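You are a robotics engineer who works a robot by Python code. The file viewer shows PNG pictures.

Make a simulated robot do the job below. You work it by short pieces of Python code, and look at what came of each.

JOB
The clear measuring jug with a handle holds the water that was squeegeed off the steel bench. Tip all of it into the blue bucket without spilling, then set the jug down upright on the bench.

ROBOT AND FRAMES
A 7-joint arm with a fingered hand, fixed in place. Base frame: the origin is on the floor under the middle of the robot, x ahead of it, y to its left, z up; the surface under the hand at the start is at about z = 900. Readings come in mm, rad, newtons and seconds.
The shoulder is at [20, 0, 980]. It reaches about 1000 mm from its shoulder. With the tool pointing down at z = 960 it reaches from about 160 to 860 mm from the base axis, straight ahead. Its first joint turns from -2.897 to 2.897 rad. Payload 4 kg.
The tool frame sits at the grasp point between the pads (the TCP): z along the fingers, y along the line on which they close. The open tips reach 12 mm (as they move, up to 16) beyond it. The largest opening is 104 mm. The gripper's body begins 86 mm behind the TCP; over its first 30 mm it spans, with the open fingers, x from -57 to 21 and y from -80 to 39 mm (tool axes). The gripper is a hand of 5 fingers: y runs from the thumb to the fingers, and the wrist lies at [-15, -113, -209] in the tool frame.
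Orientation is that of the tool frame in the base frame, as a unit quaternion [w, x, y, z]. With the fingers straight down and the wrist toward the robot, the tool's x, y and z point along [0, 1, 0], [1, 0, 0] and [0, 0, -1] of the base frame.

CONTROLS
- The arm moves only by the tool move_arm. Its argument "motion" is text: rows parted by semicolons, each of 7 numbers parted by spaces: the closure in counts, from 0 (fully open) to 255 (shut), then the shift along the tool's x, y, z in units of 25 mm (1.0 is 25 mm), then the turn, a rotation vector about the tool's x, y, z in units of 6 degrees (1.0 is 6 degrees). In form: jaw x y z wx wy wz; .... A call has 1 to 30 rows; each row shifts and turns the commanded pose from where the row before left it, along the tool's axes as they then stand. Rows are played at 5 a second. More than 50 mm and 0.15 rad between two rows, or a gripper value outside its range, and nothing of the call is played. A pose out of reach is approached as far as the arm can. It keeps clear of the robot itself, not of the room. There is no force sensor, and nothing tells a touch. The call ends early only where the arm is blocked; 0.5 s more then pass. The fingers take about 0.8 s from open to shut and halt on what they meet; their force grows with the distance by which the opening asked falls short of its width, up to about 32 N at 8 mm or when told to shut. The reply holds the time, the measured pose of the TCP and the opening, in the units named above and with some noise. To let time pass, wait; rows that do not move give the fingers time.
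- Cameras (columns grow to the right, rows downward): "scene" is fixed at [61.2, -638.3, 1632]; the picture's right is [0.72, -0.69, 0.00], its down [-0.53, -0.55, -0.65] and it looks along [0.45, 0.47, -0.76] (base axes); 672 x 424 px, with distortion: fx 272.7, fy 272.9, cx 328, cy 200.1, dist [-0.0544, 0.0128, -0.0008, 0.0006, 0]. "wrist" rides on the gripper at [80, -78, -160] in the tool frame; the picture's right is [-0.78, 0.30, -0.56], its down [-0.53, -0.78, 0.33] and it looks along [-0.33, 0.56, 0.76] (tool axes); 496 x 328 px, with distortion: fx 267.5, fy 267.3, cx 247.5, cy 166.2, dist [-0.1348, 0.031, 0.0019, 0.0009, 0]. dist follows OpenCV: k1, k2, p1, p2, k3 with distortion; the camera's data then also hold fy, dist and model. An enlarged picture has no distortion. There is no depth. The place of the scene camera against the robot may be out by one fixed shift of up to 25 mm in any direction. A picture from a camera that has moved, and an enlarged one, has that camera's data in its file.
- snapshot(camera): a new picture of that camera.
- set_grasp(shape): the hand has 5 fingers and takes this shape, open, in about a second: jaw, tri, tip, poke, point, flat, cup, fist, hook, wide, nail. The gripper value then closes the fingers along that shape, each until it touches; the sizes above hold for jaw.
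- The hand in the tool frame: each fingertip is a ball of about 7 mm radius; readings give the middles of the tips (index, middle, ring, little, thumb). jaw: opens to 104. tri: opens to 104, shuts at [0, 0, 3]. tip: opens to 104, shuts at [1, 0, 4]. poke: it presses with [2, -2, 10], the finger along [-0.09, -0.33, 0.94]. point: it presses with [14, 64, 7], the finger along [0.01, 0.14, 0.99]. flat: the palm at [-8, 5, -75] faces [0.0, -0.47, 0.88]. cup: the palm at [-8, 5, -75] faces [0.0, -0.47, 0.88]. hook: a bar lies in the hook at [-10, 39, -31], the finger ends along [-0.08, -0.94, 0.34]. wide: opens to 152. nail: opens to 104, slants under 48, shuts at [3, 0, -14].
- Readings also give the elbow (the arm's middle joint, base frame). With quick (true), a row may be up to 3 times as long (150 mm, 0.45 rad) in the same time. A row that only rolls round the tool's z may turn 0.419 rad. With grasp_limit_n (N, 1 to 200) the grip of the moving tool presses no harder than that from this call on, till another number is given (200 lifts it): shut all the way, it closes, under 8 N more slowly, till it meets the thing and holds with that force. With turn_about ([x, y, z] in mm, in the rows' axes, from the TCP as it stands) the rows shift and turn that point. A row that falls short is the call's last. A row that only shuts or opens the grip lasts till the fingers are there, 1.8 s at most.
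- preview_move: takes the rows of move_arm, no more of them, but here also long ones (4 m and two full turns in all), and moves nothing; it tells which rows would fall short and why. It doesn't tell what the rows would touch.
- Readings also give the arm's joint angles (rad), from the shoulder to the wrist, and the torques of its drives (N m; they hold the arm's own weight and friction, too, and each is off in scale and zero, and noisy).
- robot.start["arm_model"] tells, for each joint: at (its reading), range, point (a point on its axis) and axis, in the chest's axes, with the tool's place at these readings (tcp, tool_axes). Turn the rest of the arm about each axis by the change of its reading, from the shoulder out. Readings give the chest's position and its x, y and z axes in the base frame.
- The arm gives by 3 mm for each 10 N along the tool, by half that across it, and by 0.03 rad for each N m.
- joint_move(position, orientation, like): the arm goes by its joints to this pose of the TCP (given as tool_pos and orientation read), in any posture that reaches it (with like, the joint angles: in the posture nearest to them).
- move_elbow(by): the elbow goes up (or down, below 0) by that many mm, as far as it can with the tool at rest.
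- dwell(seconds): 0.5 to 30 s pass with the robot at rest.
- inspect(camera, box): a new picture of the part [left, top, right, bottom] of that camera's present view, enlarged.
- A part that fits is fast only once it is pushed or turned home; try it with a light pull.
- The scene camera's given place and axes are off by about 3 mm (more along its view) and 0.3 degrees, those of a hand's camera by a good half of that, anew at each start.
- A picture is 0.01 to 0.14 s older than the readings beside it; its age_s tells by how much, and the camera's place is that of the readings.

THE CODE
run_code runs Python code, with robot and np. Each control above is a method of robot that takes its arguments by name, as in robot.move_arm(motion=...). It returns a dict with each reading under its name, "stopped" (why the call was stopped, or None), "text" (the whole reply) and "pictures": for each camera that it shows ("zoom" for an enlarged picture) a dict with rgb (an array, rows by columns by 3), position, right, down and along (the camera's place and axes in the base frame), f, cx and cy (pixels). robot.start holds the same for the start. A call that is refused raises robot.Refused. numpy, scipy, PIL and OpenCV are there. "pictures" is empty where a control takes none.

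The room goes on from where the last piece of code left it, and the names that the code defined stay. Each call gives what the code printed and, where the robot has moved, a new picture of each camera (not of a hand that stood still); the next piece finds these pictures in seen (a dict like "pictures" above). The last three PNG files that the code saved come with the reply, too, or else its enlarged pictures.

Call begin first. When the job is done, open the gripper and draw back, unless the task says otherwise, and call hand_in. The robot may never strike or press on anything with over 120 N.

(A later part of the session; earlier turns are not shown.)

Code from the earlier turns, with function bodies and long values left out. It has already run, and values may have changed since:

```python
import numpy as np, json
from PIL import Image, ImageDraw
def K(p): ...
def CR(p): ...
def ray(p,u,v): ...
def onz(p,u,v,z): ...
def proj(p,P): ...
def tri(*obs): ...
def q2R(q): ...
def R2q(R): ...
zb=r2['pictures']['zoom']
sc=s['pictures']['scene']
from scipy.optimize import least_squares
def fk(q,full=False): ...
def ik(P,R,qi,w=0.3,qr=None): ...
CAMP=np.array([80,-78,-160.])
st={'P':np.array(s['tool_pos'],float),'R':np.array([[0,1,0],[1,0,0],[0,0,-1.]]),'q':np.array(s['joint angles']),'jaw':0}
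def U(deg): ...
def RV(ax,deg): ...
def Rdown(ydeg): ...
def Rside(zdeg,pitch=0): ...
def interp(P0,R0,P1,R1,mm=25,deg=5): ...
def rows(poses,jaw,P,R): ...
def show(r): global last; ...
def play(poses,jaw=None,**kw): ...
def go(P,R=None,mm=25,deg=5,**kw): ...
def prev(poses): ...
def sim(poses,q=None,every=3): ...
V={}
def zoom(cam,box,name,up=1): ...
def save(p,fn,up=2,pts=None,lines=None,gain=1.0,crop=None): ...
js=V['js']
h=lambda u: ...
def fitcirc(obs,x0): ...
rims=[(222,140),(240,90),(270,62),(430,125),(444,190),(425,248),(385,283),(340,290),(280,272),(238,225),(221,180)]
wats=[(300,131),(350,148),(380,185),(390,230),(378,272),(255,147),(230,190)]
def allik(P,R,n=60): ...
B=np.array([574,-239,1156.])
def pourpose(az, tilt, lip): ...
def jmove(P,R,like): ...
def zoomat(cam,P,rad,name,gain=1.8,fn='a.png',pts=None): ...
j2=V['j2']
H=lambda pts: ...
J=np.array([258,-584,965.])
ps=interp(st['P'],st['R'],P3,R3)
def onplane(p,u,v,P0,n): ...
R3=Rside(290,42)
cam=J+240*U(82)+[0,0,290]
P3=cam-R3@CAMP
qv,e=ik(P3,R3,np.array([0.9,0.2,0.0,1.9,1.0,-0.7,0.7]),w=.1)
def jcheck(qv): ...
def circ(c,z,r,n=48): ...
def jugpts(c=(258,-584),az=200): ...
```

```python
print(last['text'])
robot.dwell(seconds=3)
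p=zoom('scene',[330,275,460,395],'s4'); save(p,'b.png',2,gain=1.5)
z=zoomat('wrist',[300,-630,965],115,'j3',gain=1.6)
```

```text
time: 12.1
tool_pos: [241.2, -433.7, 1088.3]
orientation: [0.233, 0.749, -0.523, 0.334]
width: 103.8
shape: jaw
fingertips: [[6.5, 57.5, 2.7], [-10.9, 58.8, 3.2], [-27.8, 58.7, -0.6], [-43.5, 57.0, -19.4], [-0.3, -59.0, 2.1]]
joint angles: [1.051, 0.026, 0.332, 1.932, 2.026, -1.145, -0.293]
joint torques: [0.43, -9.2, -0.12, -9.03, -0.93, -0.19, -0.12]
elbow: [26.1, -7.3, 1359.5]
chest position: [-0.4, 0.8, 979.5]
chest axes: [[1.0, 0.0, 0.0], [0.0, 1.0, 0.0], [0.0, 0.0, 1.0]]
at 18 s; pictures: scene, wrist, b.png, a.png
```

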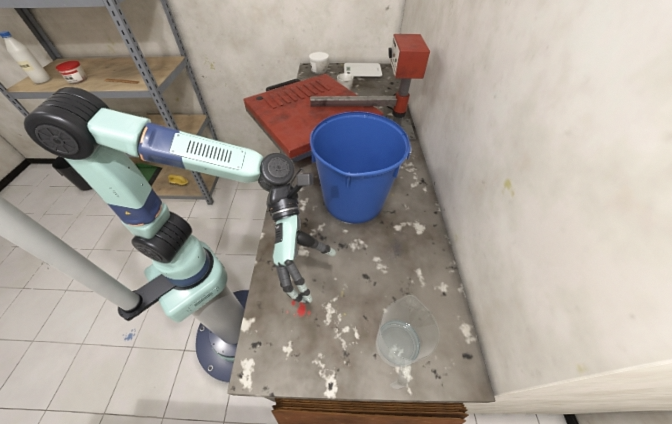

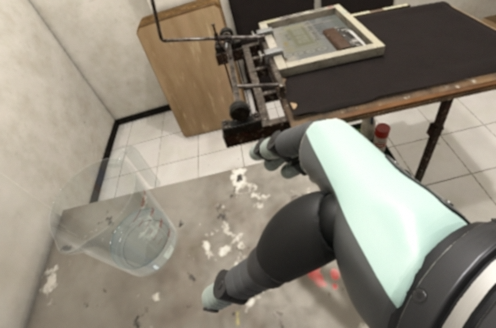

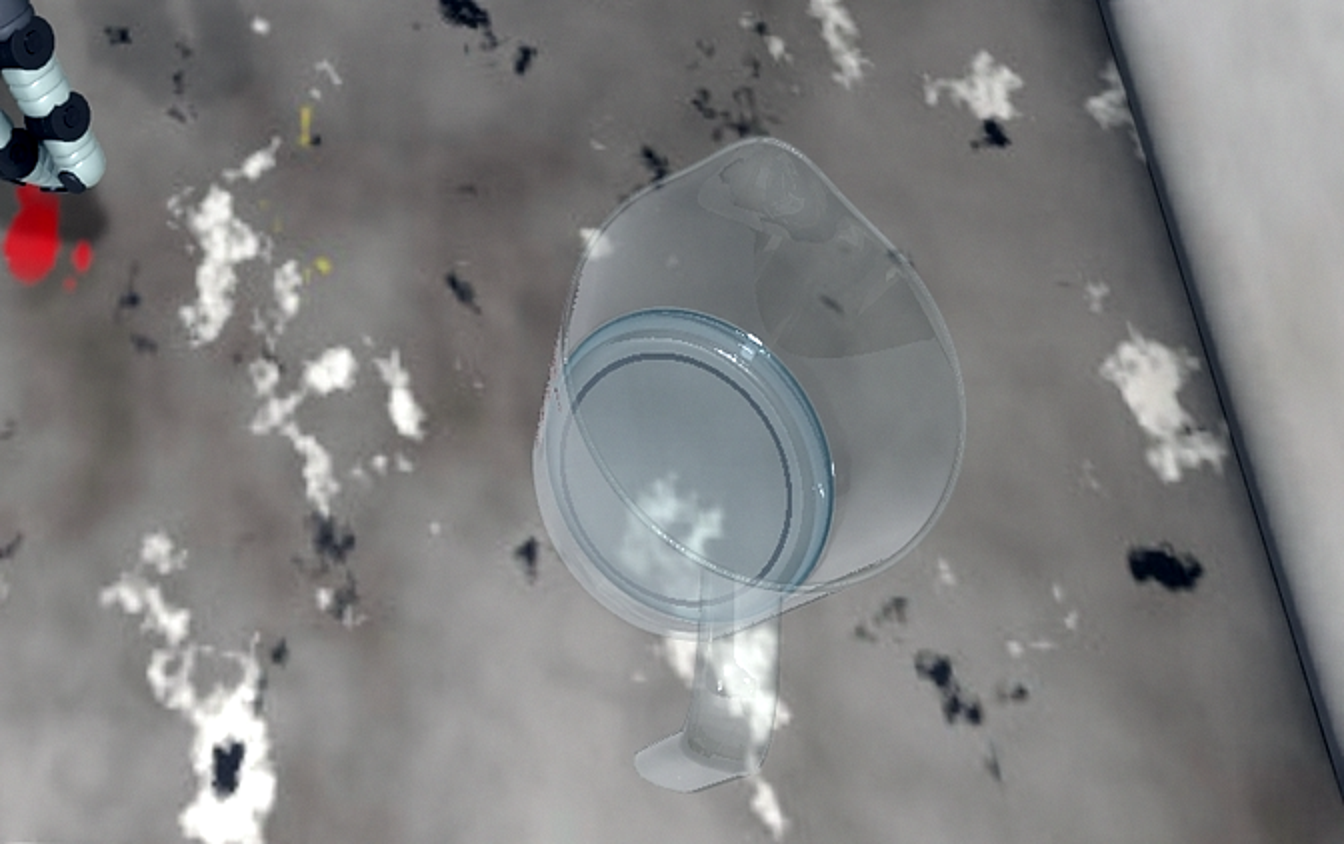

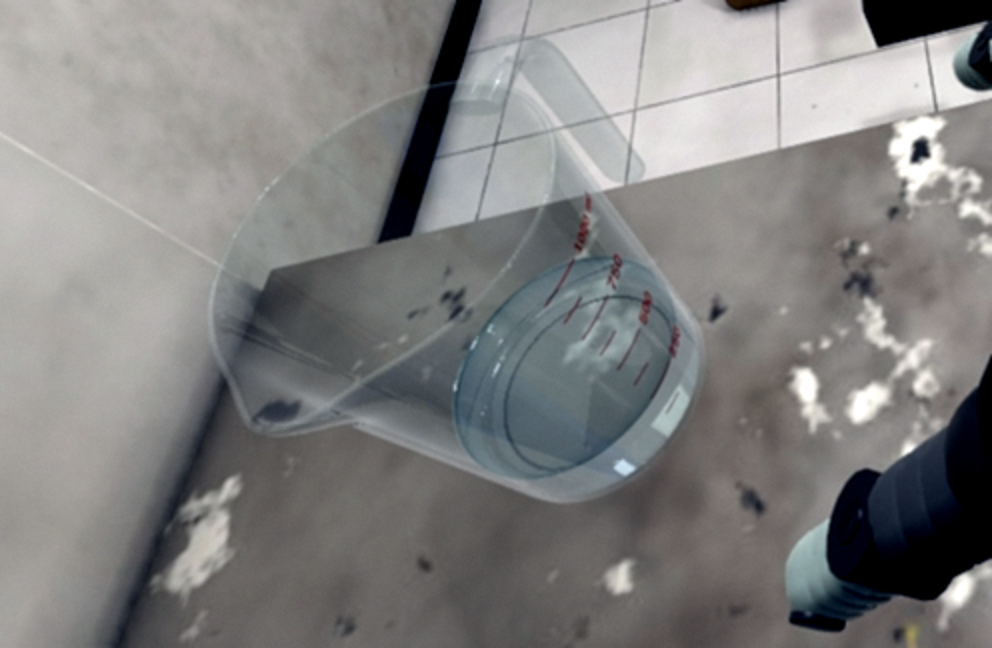

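```python
def shifted(p,d): q=dict(p); q['position']=np.array(p['position'])+d; return q
def f(d):
    p=shifted(js,d); out=[]
    for u,v in rims: out.append(np.linalg.norm(onz(p,u,v,1038.7)[:2]-[258.05,-584.84])-59.34)
    for u,v in wats: out.append(np.linalg.norm(onz(p,u,v,925.7)[:2]-[257.9,-583.8])-49.76)
    out+=list(onz(p,362,40,1040.2)[:2]-[324.2,-558.8])
    p=shifted(sc,d)
    out+=list(onz(p,302,309,891)[:2]-[193.2,-411.5]); out+=list(onz(p,493.5,401.5,889)[:2]-[380.5,-874])
    return out
o=least_squares(f,[0,0,0]); DS=o.x; print(DS,o.fun)
j3=V['j3']; s4=shifted(V['s4'],DS)
rim3=H([(212,300),(235,235),(290,170),(370,110),(450,83),(520,88),(553,140),(545,205),(505,275),(450,330),(390,372)])
rs4=H([(600,228),(572,290),(562,350),(585,435),(640,515),(720,570),(820,588),(900,555),(955,480),(965,400),(940,315),(900,255)])
print('rim',fitcirc([(j3,rim3),(s4,rs4)],[300,-640,1040,57]))
print('spout',tri((j3,h(256),h(430)),(s4,h(765),h(138))))
print('handle end',tri((j3,h(636),h(175)),(s4,h(662),h(778))))
base3=H([(706,345),(695,400),(660,455),(610,492),(560,502)]); bs4=H([(533,460),(550,545),(610,610),(690,638)])
print('base',fitcirc([(j3,base3),(s4,bs4)],[300,-640,900,50]))
wat3=H([(455,410),(470,350),(520,295),(590,260),(640,262),(475,462)]);ws4=H([(570,355),(660,308),(740,330),(805,390),(835,480),(815,570)])
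print('water',fitcirc([(j3,wat3),(s4,ws4)],[300,-640,926,50]))
for n,p,pts in (('j3',j3,rim3),('s4',s4,rs4)):
    X=np.array([onz(p,u,v,1038.7)[:2] for u,v in pts]); o=least_squares(lambda c:np.linalg.norm(X-c[:2],axis=1)-c[2],[300,-640,59]); print(n,o.x)
zbs=shifted(zb,DS)
brs=[(195,140),(215,100),(260,72),(330,64),(400,76),(450,105),(476,150)]
brw=[(160,130),(172,78),(200,52),(245,42),(290,55),(323,79),(170,185),(200,240),(240,278),(376,190)]
print('bucket rim',fitcirc([(zbs,brs),(V['b0'],brw)],[555,-250,1140,140]))
scs=shifted(sc,DS)
for n,(u,v) in dict(fl=(229,393),fr=(494,402),l=(272,200),r=(440,215)).items(): print(n,onz(scs,u,v,890))
```

```text
[13.818  1.216  8.298] [-0.463  0.953  1.885  1.553  1.566  1.362  1.671  0.807  1.324  0.259
  0.427 -0.074  1.515  2.479  2.937  2.347 -0.932 -1.833 -1.487  4.241
  2.657  3.888 -7.708  3.091]
rim (array([ 308.862, -638.498, 1034.43 ,   60.967]), np.float64(3.5983646289279108))
spout (array([ 368.016, -597.724, 1039.982]), [np.float64(0.010213799240496422), np.float64(0.010213799240412266)])
handle end (array([ 224.971, -689.956,  919.11 ]), [np.float64(2.0478312085889705), np.float64(2.04783120858894)])
base (array([ 306.777, -638.022,  886.771,   49.278]), np.float64(2.5230636383051106))
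water (array([ 307.768, -639.174,  913.844,   53.408]), np.float64(3.5423520926449683))
j3 [ 306.123 -632.606   59.604]
s4 [ 309.047 -638.456   60.676]
bucket rim (array([ 575.204, -238.291, 1163.635,  139.451]), np.float64(6.008379697560855))
fl [ -52.302 -439.867  890.   ]
fr [ 372.312 -871.852  890.   ]
l [368.13  -34.714 890.   ]
r [ 750.038 -492.898  890.   ]
at 18 s; pictures: none, as the robot has not moved
```

```python
r=robot.set_grasp(shape='wide'); print(r['width'],r['fingertips'])
for jw in (30,50,70,90,45):
    r=robot.move_arm(motion=f"{jw} 0 0 0 0 0 0; {jw} 0 0 0 0 0 0; {jw} 0 0 0 0 0 0"); print(jw,r['width'],r['fingertips']); st['jaw']=jw
show(r)
p=zoom('scene',[262,215,352,315],'hand'); save(p,'b.png',2)
```

```text
150.4 [[5.9, 81.6, -14.2], [-11.2, 83.0, -12.4], [-27.9, 81.8, -15.2], [-44.4, 73.4, -32.0], [0.6, -83.1, -14.6]]
30 133.4 [[5.6, 73.6, -7.7], [-11.0, 73.6, -5.1], [-28.1, 75.1, -8.9], [-42.8, 70.1, -28.0], [-0.2, -75.1, -8.0]]
50 123.7 [[5.7, 68.2, -3.4], [-11.3, 67.2, -2.3], [-27.4, 69.7, -4.8], [-42.5, 64.9, -25.7], [-0.3, -69.3, -3.1]]
70 109.3 [[5.6, 61.6, 1.4], [-11.8, 61.8, 2.7], [-27.8, 63.4, -1.5], [-42.9, 60.0, -20.3], [-0.7, -62.8, 0.2]]
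90 94.1 [[6.1, 56.7, 2.5], [-11.5, 56.3, 4.0], [-27.1, 56.8, 0.2], [-43.4, 55.2, -18.3], [0.1, -57.8, 1.5]]
45 126.0 [[6.4, 69.0, -4.3], [-11.2, 70.0, -2.3], [-26.8, 69.8, -6.1], [-42.9, 67.1, -26.2], [-0.4, -69.8, -4.0]]
t 26.7 stop None pos [241.0, -434.0, 1088.6] err [0.536 0.444 0.112] rerr [-0.044 -0.036  0.158] w 126.0 
 q [1.052, 0.024, 0.332, 1.932, 2.028, -1.145, -0.293] elbow [22.2, -9.5, 1359.5] 
 tq [-0.02, -9.14, 0.03, -8.73, -0.94, -0.32, -0.12]
at 27 s; pictures: scene, wrist, b.png
```

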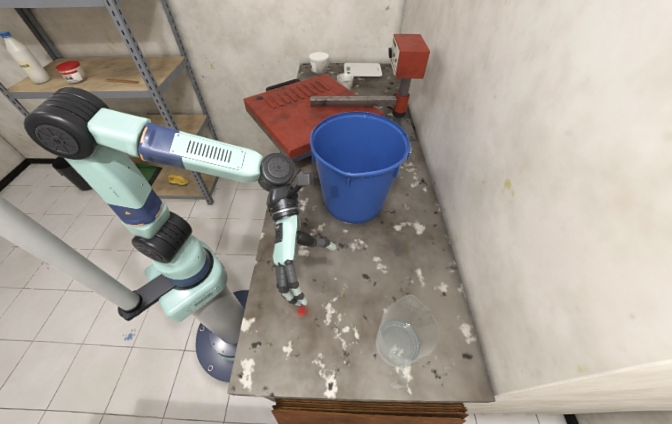

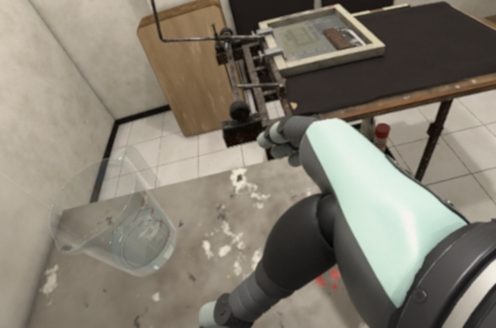

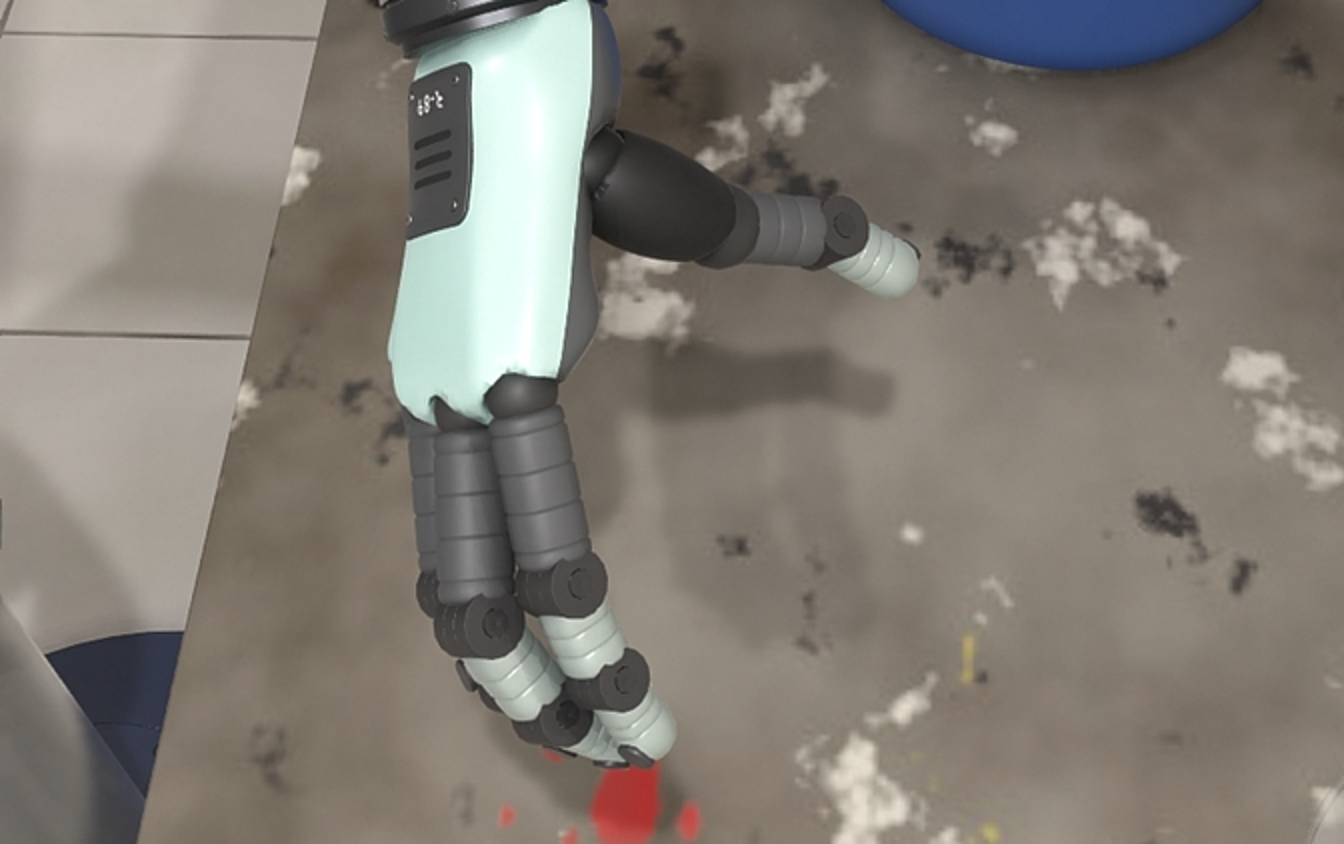

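```python
hp=shifted(V['hand'],DS); Pm=np.array(last['tool_pos']); Rm=q2R(last['orientation'])
def totool(u,v,x): return Rm.T@(onplane(hp,h(u),h(v),Pm+Rm[:,0]*x,Rm[:,0])-Pm)
for n,(u,v,x) in dict(itip=(648,732,6),idip=(618,682,6),ipip=(570,585,6),imcp=(520,395,6),mpip=(480,625,-11),mdip=(558,718,-11),ttip=(890,268,0),tip_=(840,230,0),tmcp=(730,225,0),tbase=(600,232,0),tmid=(690,260,0),palm=(597,310,-5),palm2=(565,380,0)).items(): print(n,totool(u,v,x))
Rg=Rside(298,12); Pg=np.array([307,-635,965.]); 
Ppre=Pg-U(298)*150+[0,0,40]
ps=interp(st['P'],st['R'],Ppre+[0,0,70],Rg); q=sim(ps); ps2=interp(Ppre+[0,0,70],Rg,Ppre-[0,0,40],Rg)+interp(Ppre-[0,0,40],Rg,Pg,Rg); sim(ps2,q); r=prev(ps+ps2)
```

```text
itip [ 6.    71.525 -1.002]
idip [  6.     66.916 -14.624]
ipip [  6.     56.469 -38.559]
imcp [  6.     28.993 -75.741]
mpip [-11.     71.98  -45.618]
mdip [-11.     77.339 -15.219]
ttip [ -0.    -71.242  -1.106]
tip_ [ -0.    -68.995 -20.413]
tmcp [  0.    -46.853 -49.371]
tbase [  0.    -19.904 -79.199]
tmid [  0.    -31.301 -53.881]
palm [ -5.     -5.731 -66.346]
palm2 [  0.     16.106 -65.502]
0 [ 1.06   0.026  0.323  1.971  1.941 -1.082 -0.193] 0.0 elb [  25.   -9. 1360.] wr [ 282. -240. 1203.]
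3 [ 1.084  0.064  0.29   2.073  1.596 -0.955  0.191] 0.0 elb [  31.  -21. 1359.] wr [ 259. -248. 1156.]
6 [ 1.117  0.162  0.253  2.137  1.175 -0.97   0.645] 0.0 elb [  47.  -55. 1355.] wr [ 239. -266. 1104.]
0 [ 1.113  0.211  0.252  2.157  1.128 -1.006  0.714] 0.0 elb [  55.  -71. 1352.] wr [ 239. -266. 1082.]
3 [ 1.1    0.379  0.244  2.195  1.008 -1.126  0.903] 0.0 elb [  84. -125. 1333.] wr [ 239. -266. 1016.]
6 [ 1.099  0.509  0.228  2.074  0.973 -1.13   0.906] 0.0 elb [ 104. -165. 1312.] wr [ 259. -304.  994.]
9 [ 1.101  0.614  0.214  1.874  0.985 -1.072  0.817] 0.0 elb [ 119. -195. 1291.] wr [ 289. -360.  994.]
11 [ 1.1    0.688  0.208  1.731  1.002 -1.032  0.751] 0.0 elb [ 129. -215. 1274.] wr [ 310. -398.  994.]
every row is in reach
fingertips at the last pose, as now bent (base frame): [[245.0, -665.0, 972.0], [243.0, -664.0, 955.0], [240.0, -658.0, 940.0], [232.0, -636.0, 929.0], [367.0, -599.0, 966.0]]
at 27 s; pictures: scene, wrist
```

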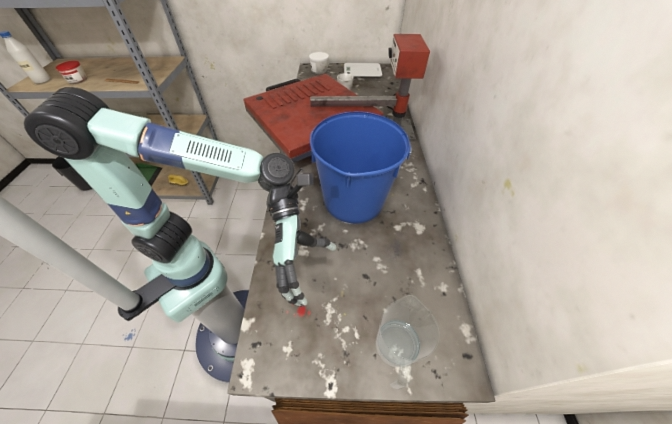

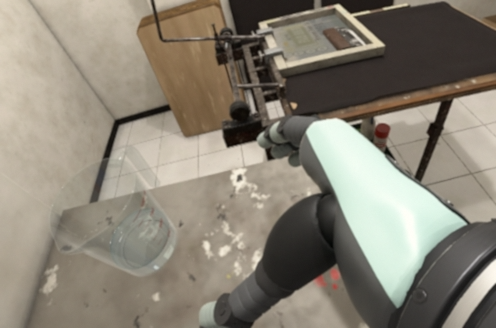

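```python
C=np.array([307,-635.]); AZ=213
Rg=Rside(298,8); Pg=np.r_[C,972.]
Ppre=Pg-U(298)*170
r=go(Ppre+[0,0,110],Rside(305,20),mm=20,deg=4)
z=zoomat('wrist',np.r_[C,965]+[-12,-8,0],115,'j4',gain=1.6,pts=jugpts(C,AZ))
```

```text
t 28.7 stop None pos [227.3, -485.0, 1081.9] err [ 0.11  -0.101 -0.1  ] rerr [-0.043 -0.078  0.208] w 126.0 
 q [1.152, 0.012, 0.211, 2.176, 1.243, -0.705, 0.428] elbow [19.4, -5.8, 1360.8] 
 tq [0.33, -8.16, -0.11, -8.2, -0.73, -0.82, -0.07]
at 29 s; pictures: scene, wrist, a.png
```

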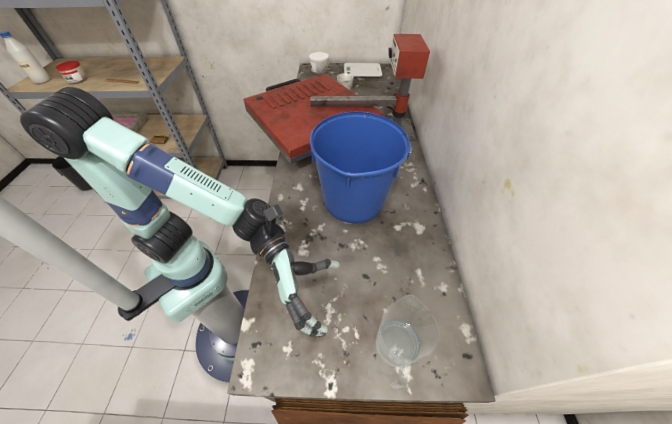

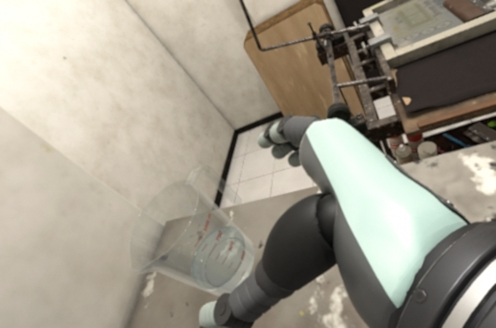

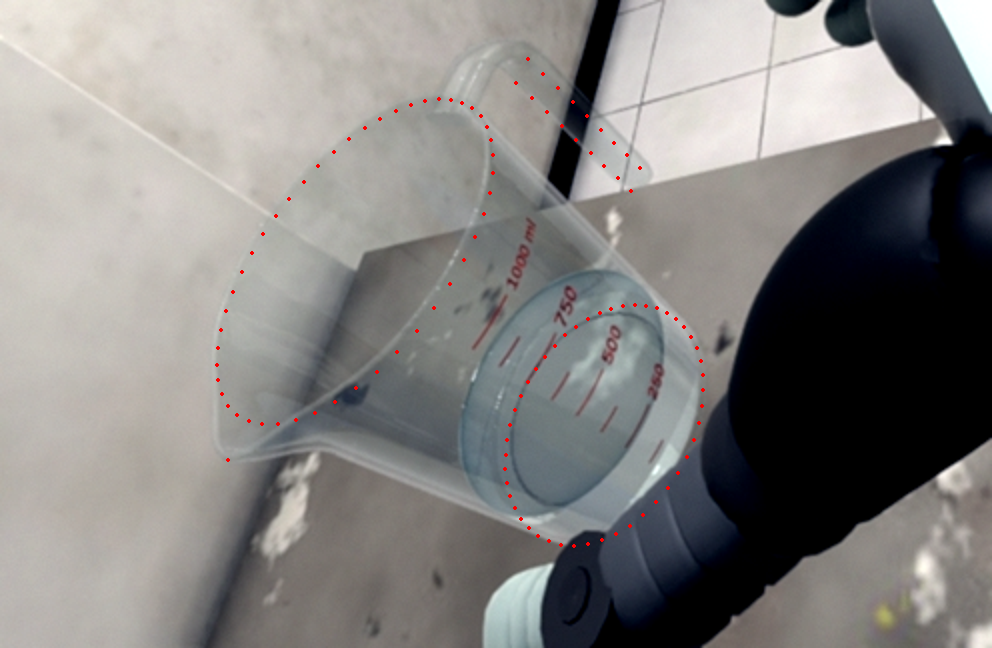

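```python
go(Ppre+[0,0,50],Rg,mm=20,deg=4)
r=go(Pg-U(298)*120+[0,0,5],Rg,mm=15,deg=4)
z=zoomat('wrist',np.r_[C,965]+[-12,-8,0],115,'j5',gain=1.6,pts=jugpts(C,AZ))
p=zoom('scene',[270,230,450,400],'s5'); save(shifted(p,DS),'b.png',2,pts=jugpts(C,AZ))
```

```text
t 30.1 stop None pos [227.7, -485.3, 1022.0] err [ 0.51  -0.401  0.   ] rerr [-0.33   0.053 -0.025] w 126.0 
 q [1.077, 0.284, 0.23, 2.248, 1.007, -1.143, 0.934] elbow [69.8, -95.3, 1345.0] 
 tq [-0.41, -11.61, 0.22, -6.37, -0.69, -1.32, -0.09]
t 31.5 stop None pos [249.9, -529.1, 976.8] err [-0.763 -0.054 -0.2  ] rerr [-0.236 -0.104  0.004] w 126.0 
 q [1.094, 0.496, 0.229, 2.117, 0.932, -1.199, 0.99] elbow [102.7, -162.0, 1314.6] 
 tq [-0.04, -15.11, 0.27, -5.85, -0.63, -1.18, -0.07]
at 32 s; pictures: scene, wrist, a.png, b.png
```

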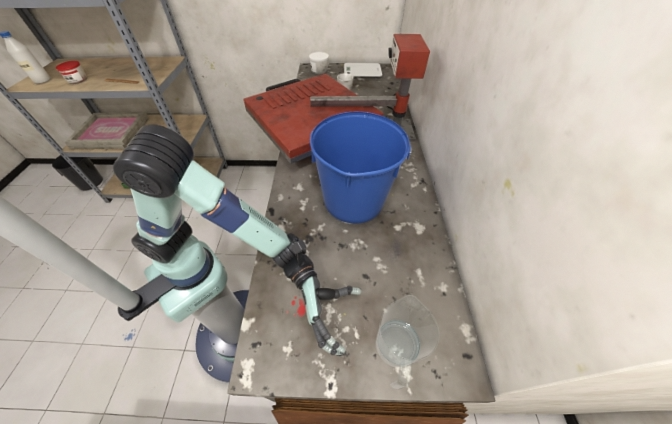

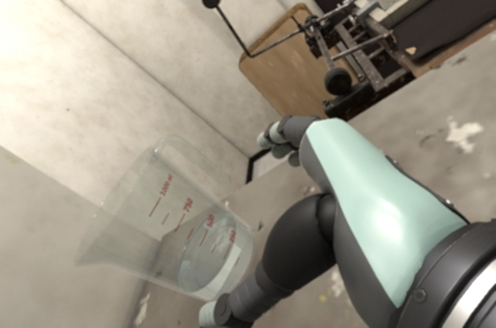

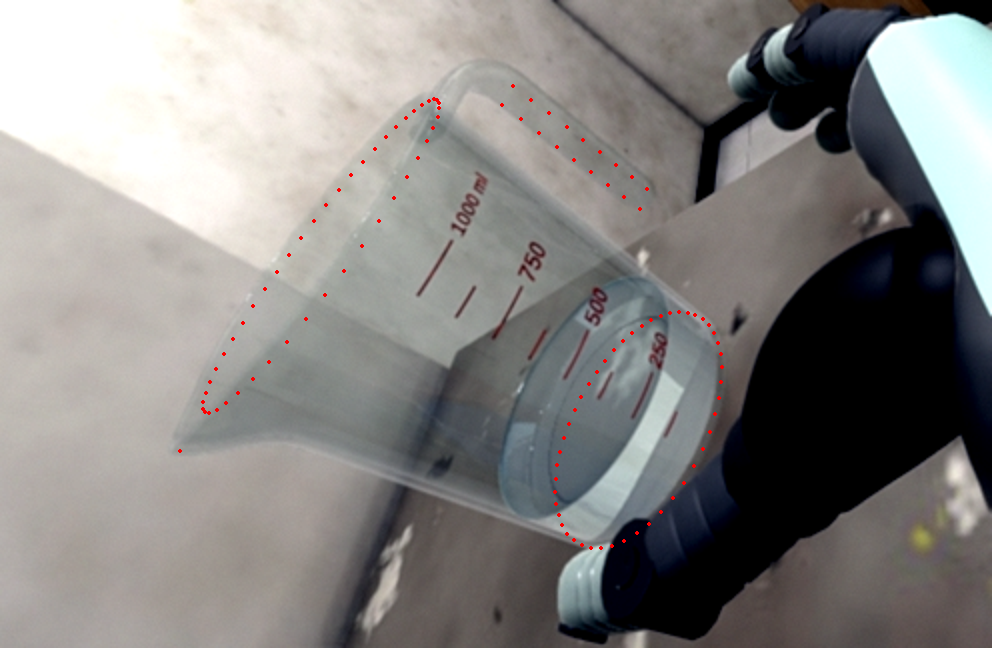

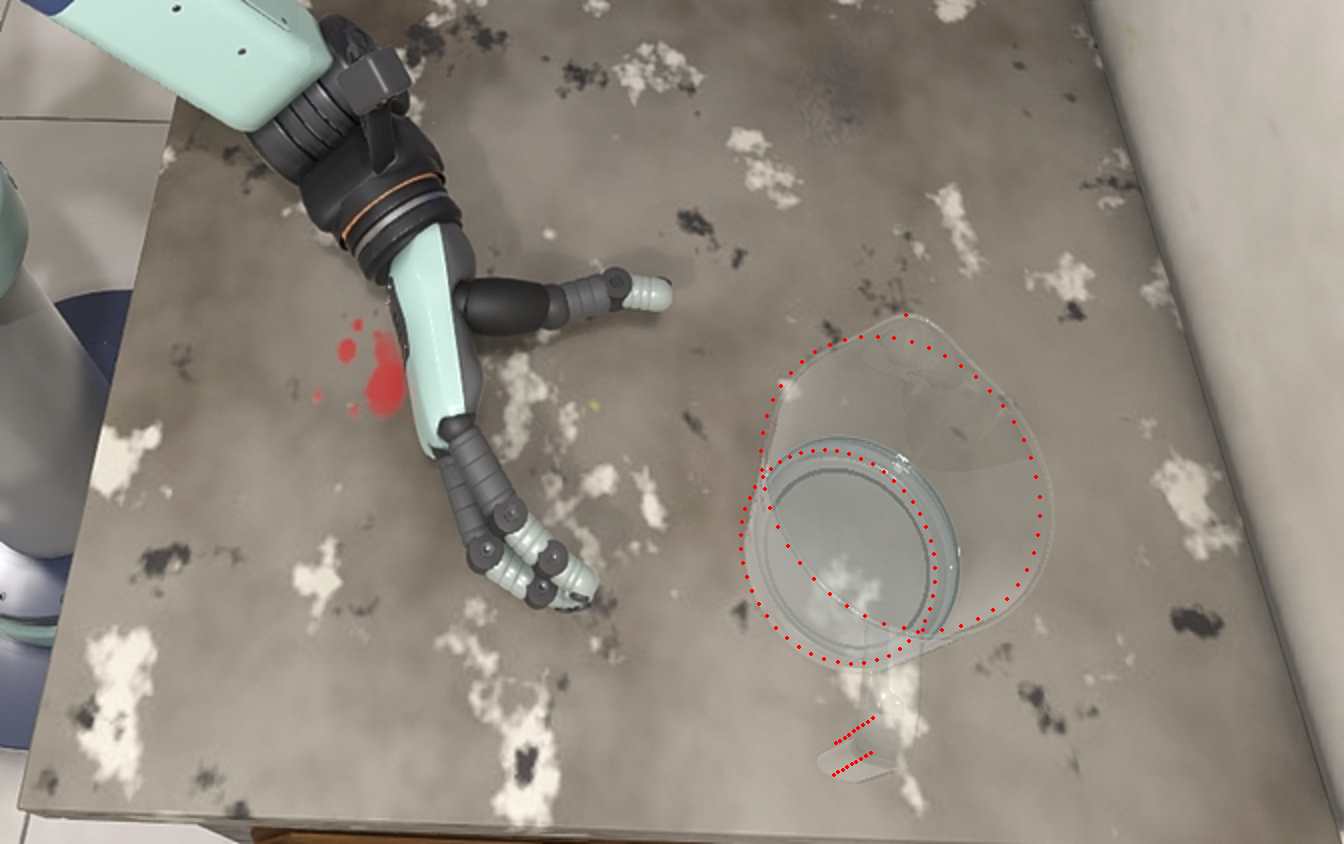

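```python
C=np.array([308,-637.]); AZ=214; Pg=np.r_[C,972.]
r=go(Pg-U(298)*45,Rg,mm=10)
def tipsw(r): return np.array(r['tool_pos'])+np.array(r['fingertips'])@q2R(r['orientation']).T
p=zoom('scene',[335,285,450,395],'s6'); save(shifted(p,DS),'b.png',2,pts=np.vstack([jugpts(C,AZ),tipsw(r),circ(C,972,55.5)]))
z=zoomat('wrist',np.r_[C,975]+[-12,-8,0],105,'j6',gain=1.4,pts=np.vstack([jugpts(C,AZ),tipsw(r)]))
```

```text
t 33.6 stop None pos [286.8, -598.6, 972.0] err [-0.074 -1.333  0.   ] rerr [-0.191 -0.03  -0.035] w 126.0 
 q [1.087, 0.63, 0.197, 1.878, 0.932, -1.124, 0.904] elbow [123.7, -197.5, 1288.3] 
 tq [0.06, -18.26, 0.29, -6.72, -0.61, -1.15, -0.16]
at 34 s; pictures: scene, wrist, b.png, a.png
```

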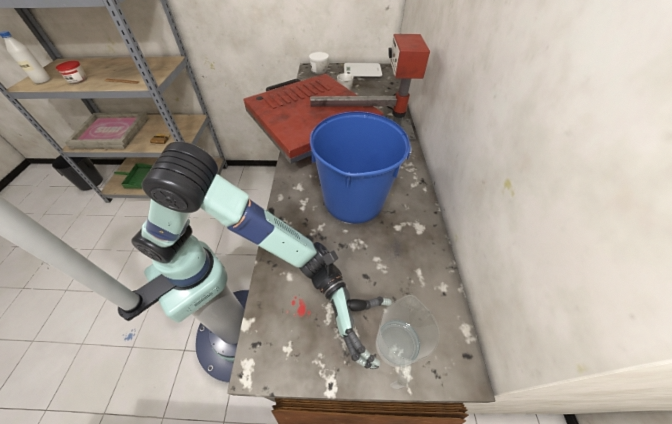

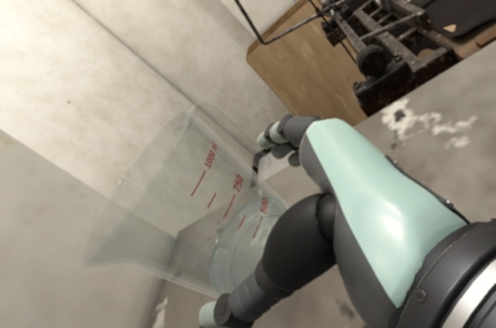

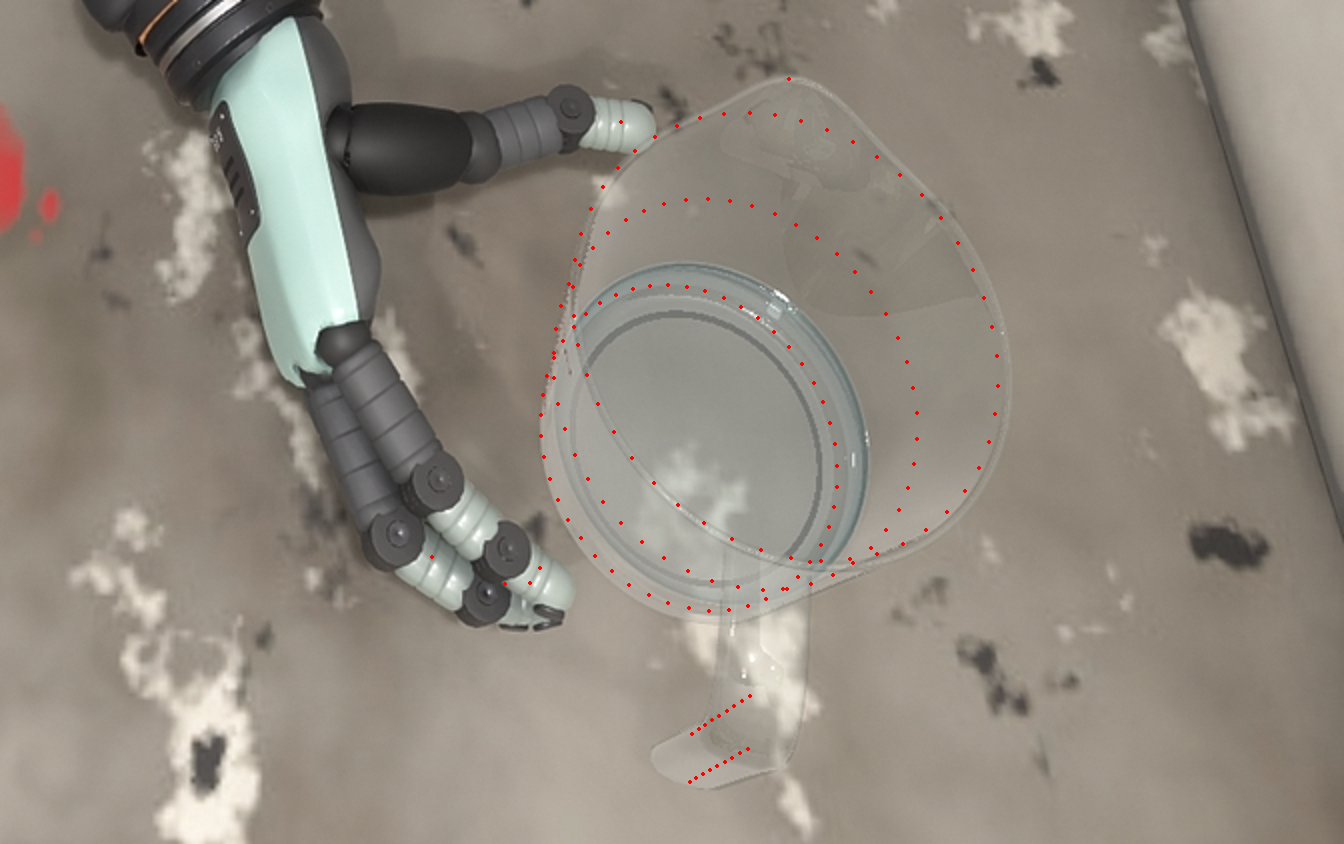

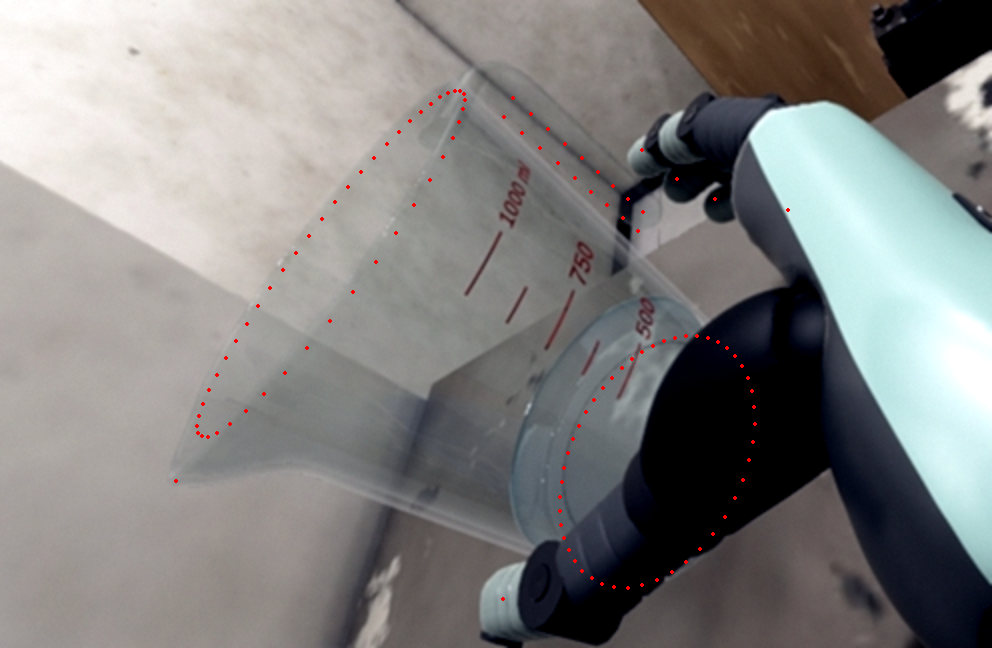

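```python
r=go(Pg+U(298)*2,Rg,mm=6)
p=zoom('scene',[335,285,450,395],'s7'); save(shifted(p,DS),'b.png',2,pts=np.vstack([jugpts(C,AZ),tipsw(r),circ(C,972,55.5)]))
```

```text
t 35.7 stop None pos [308.2, -638.3, 970.9] err [-0.739  0.466 -1.1  ] rerr [-0.191 -0.03  -0.035] w 126.0 
 q [1.096, 0.709, 0.204, 1.724, 0.944, -1.082, 0.833] elbow [136.0, -221.3, 1269.2] 
 tq [0.26, -19.87, 0.06, -7.34, -0.63, -1.07, -0.17]
at 36 s; pictures: scene, wrist, b.png
```

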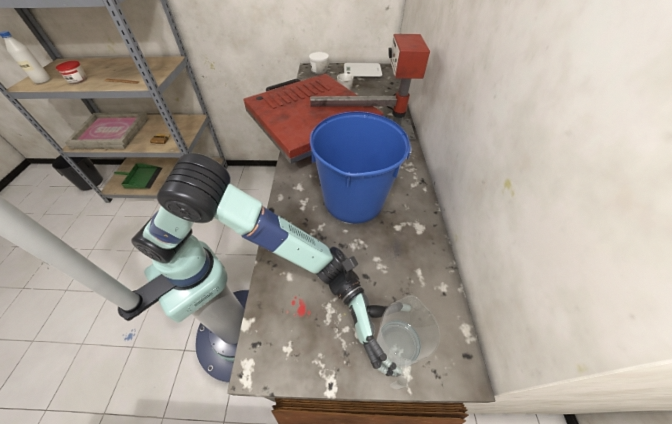

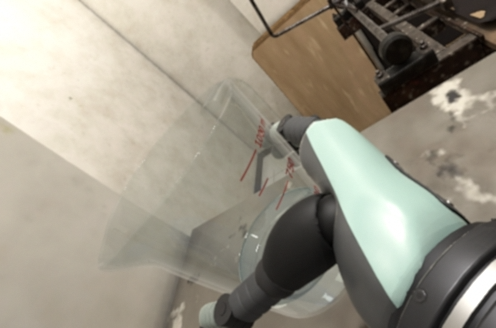

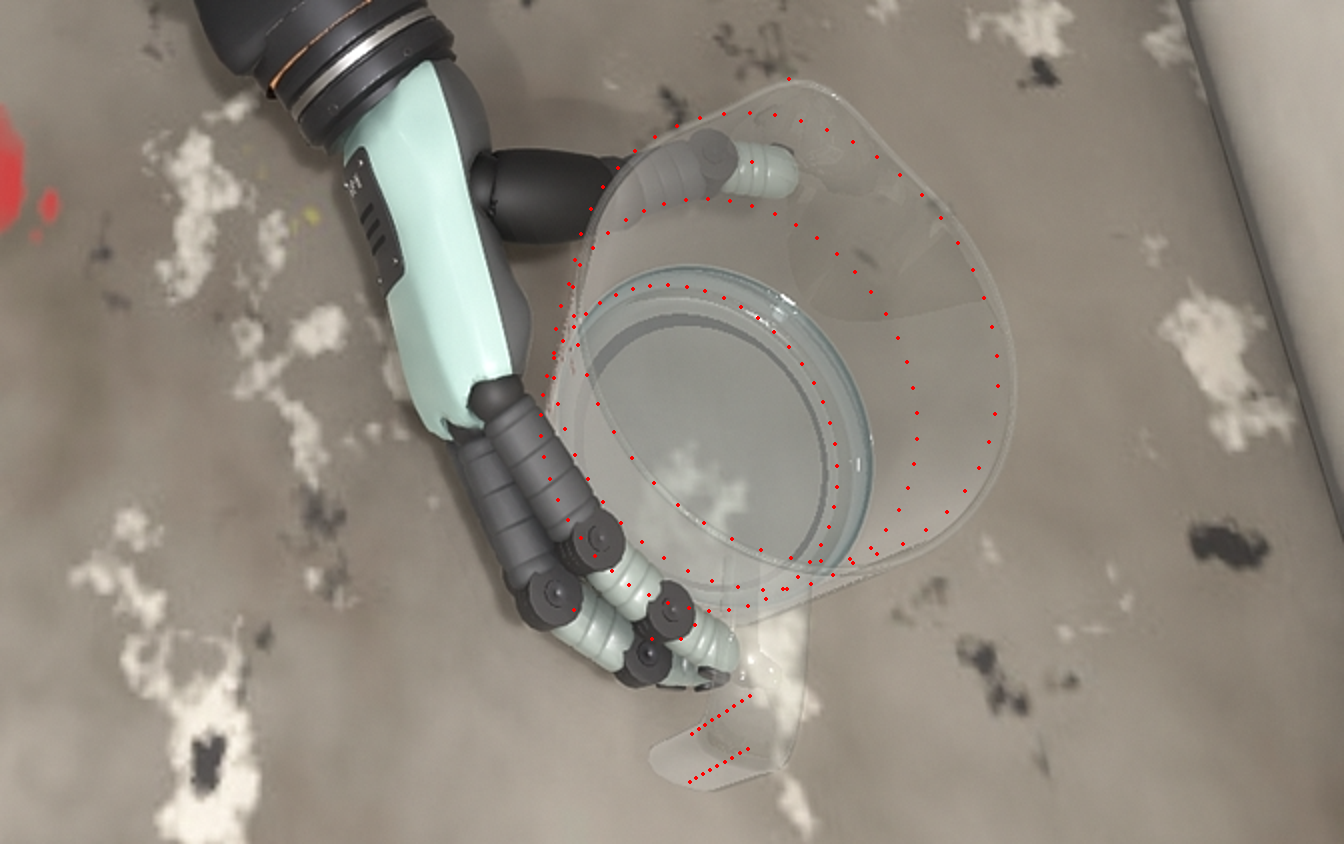

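```python
def grip(jw,n=3,**kw):
    r=robot.move_arm(motion="; ".join([f"{jw} 0 0 0 0 0 0"]*n),**kw); st['jaw']=jw; print(jw,r['width'],r['fingertips'],r['stopped']); return r
for jw in (58,68,78): r=grip(jw,grasp_limit_n=12)
show(r)
p=zoom('scene',[335,285,450,395],'s8'); save(shifted(p,DS),'b.png',2,pts=np.vstack([jugpts(C,AZ),tipsw(r),circ(C,972,55.5)]))
```

```text
58 116.5 [[6.1, 67.3, -2.1], [-11.6, 64.1, 1.8], [-26.7, 62.1, -0.3], [-43.2, 59.0, -20.6], [-0.1, -64.0, -1.4]] None
68 116.9 [[5.8, 66.3, -2.2], [-11.0, 62.2, 0.8], [-27.1, 61.0, -1.5], [-43.7, 56.5, -18.9], [-0.2, -63.5, -0.8]] None
78 115.6 [[6.2, 64.5, -1.9], [-11.0, 62.2, 0.8], [-27.1, 61.0, -1.5], [-42.6, 57.1, -19.9], [-0.2, -63.5, -0.8]] None
t 38.9 stop None pos [308.0, -638.6, 970.6] err [-0.939  0.166 -1.4  ] rerr [-0.33   0.053 -0.025] w 115.6 
 q [1.096, 0.709, 0.202, 1.724, 0.942, -1.082, 0.833] elbow [134.1, -222.2, 1268.4] 
 tq [0.52, -21.63, 0.9, -7.32, -0.87, -1.23, -0.04]
at 39 s; pictures: scene, wrist, b.png
```

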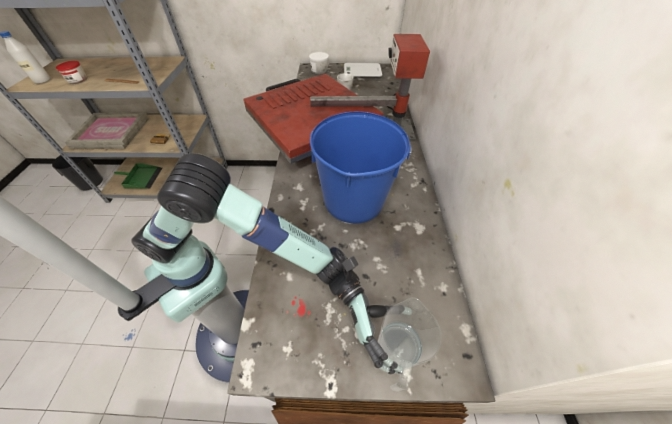

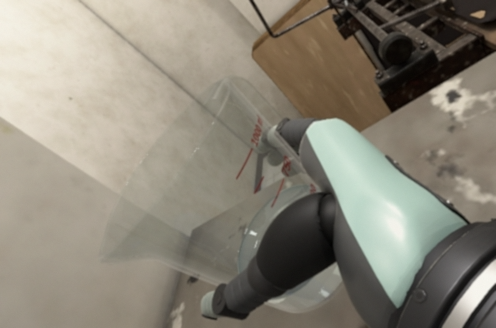

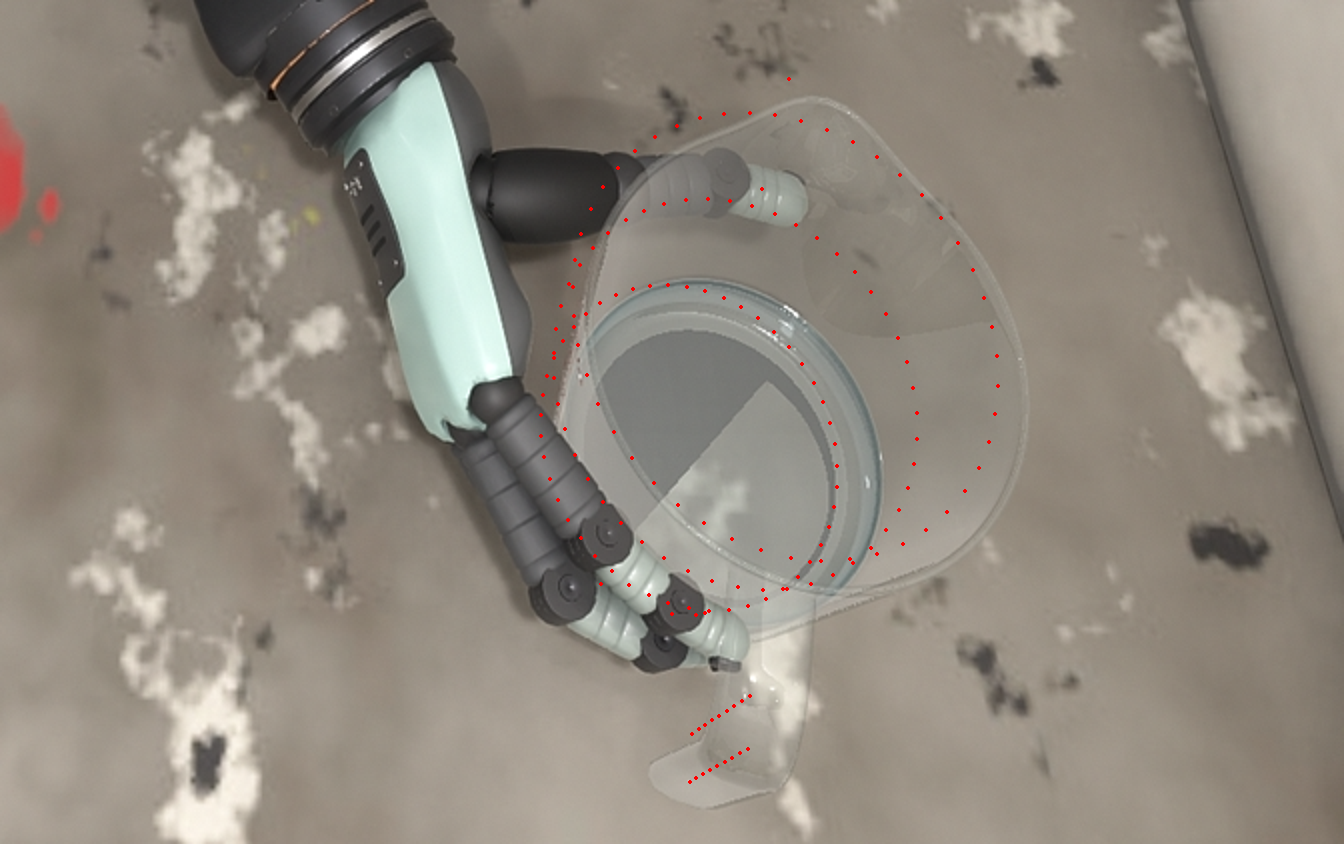

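```python
r=grip(110,4,grasp_limit_n=20)
r=grip(255,4,grasp_limit_n=30)
show(r)
p=zoom('scene',[335,285,450,395],'s9'); save(shifted(p,DS),'b.png',2,pts=np.vstack([jugpts(C,AZ),tipsw(r),circ(C,972,55.5)]))
```

```text
110 113.1 [[6.4, 65.3, -1.1], [-11.0, 62.2, 0.8], [-27.1, 61.0, -1.5], [-42.6, 57.1, -19.9], [-0.4, -62.1, 1.0]] None
255 104.3 [[5.0, 65.1, -1.1], [-11.0, 62.2, 0.8], [-27.3, 61.0, -1.7], [-42.6, 57.1, -19.9], [-0.1, -62.4, 0.9]] None
t 41.0 stop None pos [308.3, -638.7, 970.7] err [-0.639  0.066 -1.3  ] rerr [-0.291  0.117  0.02 ] w 104.3 
 q [1.096, 0.71, 0.202, 1.724, 0.942, -1.084, 0.833] elbow [134.1, -222.2, 1268.4] 
 tq [-0.04, -20.72, 0.63, -7.36, -0.62, -1.37, -0.05]
at 41 s; pictures: scene, wrist, b.png
```

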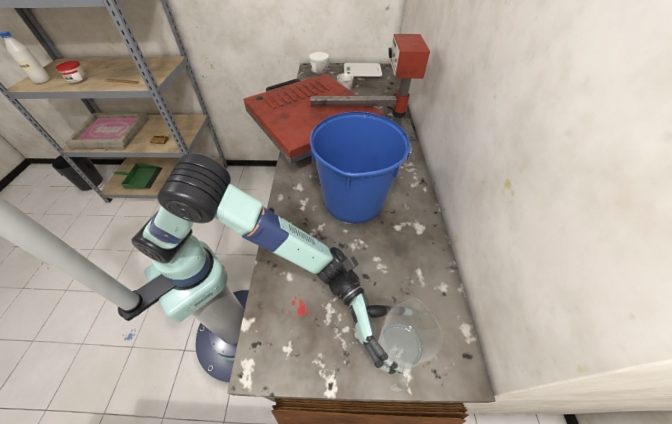

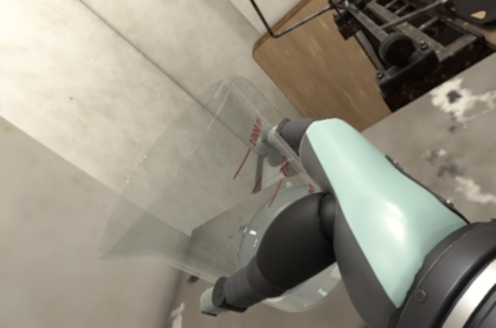

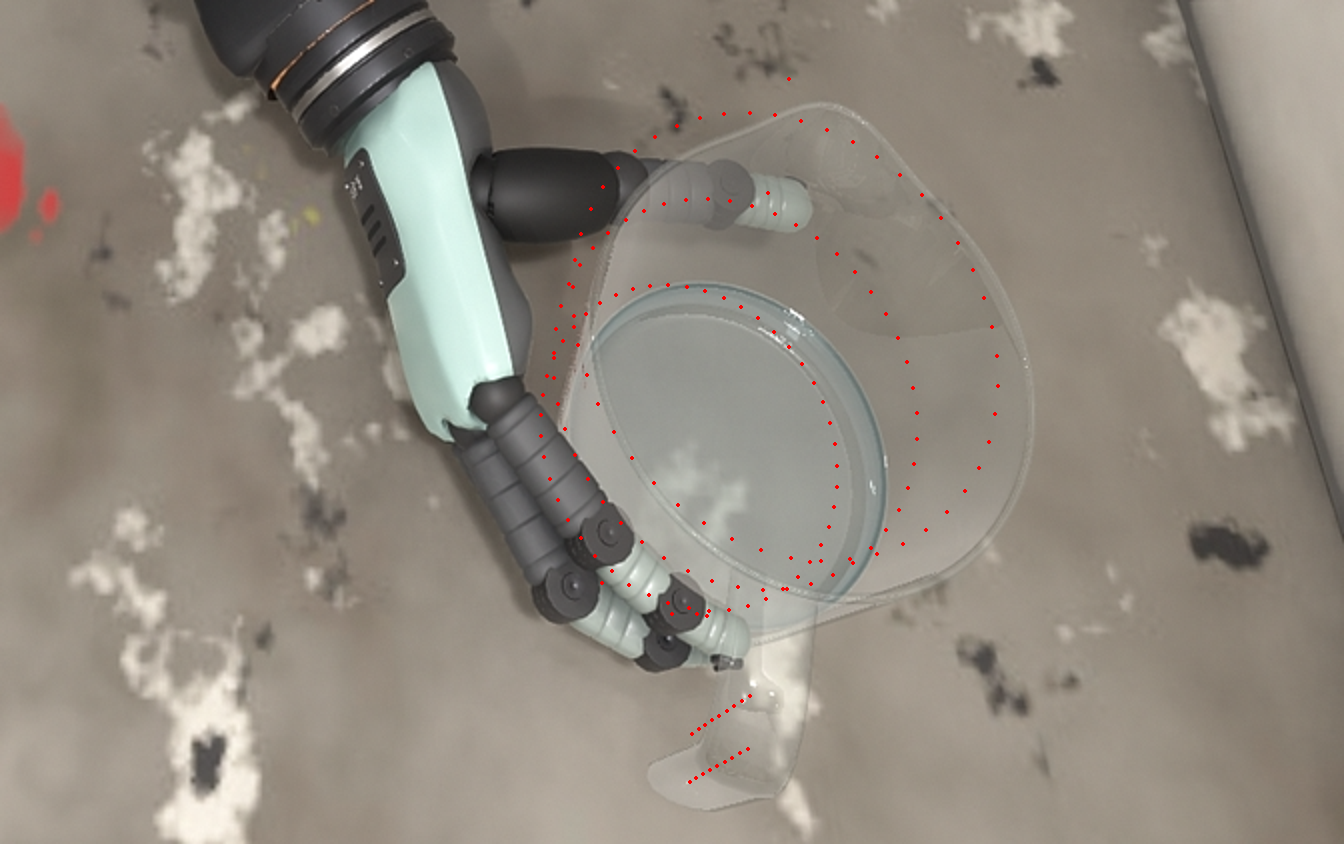

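```python
BOX=[90,60,350,320]
a=zoom('wrist',BOX,'g0'); G0=dict(P=np.array(last['tool_pos']),R=q2R(last['orientation']))
r=go(st['P']+[0,0,15],mm=4)
b=zoom('wrist',BOX,'g1')
r=robot.dwell(seconds=4); show(r); print(r['fingertips'])
c=zoom('wrist',BOX,'g2')
def marks(p):
    a=p['rgb'].astype(float); m=np.clip(a[...,0]-(a[...,1]+a[...,2])/2-15,0,None)
    Hh,W=m.shape; m[:, :int(W*.5)]=0; m[:,int(W*.72):]=0; m[int(Hh*.6):]=0
    ys,xs=np.mgrid[:Hh,:W]; return (m*xs).sum()/m.sum(),(m*ys).sum()/m.sum(),m.sum()
print([marks(p) for p in (a,b,c)])
def enh(p,g=1.6):
    x=p['rgb'].astype(float); return np.clip((x-x.mean((0,1)))*g+128,0,255).astype(np.uint8)
Image.fromarray(np.hstack([enh(p) for p in (a,b,c)])).save('a.png')
p=zoom('scene',[335,285,450,395],'s10'); save(shifted(p,DS),'b.png',2)
```

```text
t 42.2 stop None pos [306.8, -639.0, 987.4] err [-2.139 -0.234  0.4  ] rerr [-0.191 -0.03  -0.035] w 104.3 
 q [1.098, 0.679, 0.204, 1.721, 0.963, -1.061, 0.803] elbow [129.8, -213.5, 1276.6] 
 tq [0.15, -23.17, 0.65, -8.97, -1.01, -1.76, -0.05]
t 46.2 stop None pos [306.8, -639.0, 987.5] err [-2.139 -0.234  0.5  ] rerr [-0.191 -0.03  -0.035] w 104.3 
 q [1.098, 0.679, 0.204, 1.721, 0.963, -1.061, 0.803] elbow [129.8, -213.5, 1276.6] 
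 tq [0.01, -22.73, 0.67, -8.72, -1.11, -1.83, 0.0]
[[5.2, 64.3, -0.5], [-10.6, 62.1, 2.1], [-27.3, 61.0, -0.2], [-42.6, 57.1, -19.9], [0.8, -62.1, 0.0]]
[(np.float64(324.94056783596784), np.float64(36.38983434607243), np.float64(94957.0)), (np.float64(324.2570071979032), np.float64(36.445076868912096), np.float64(102252.0)), (np.float64(324.7123258273679), np.float64(36.3654623398787), np.float64(97855.5))]
at 46 s; pictures: scene, wrist, a.png, b.png
```

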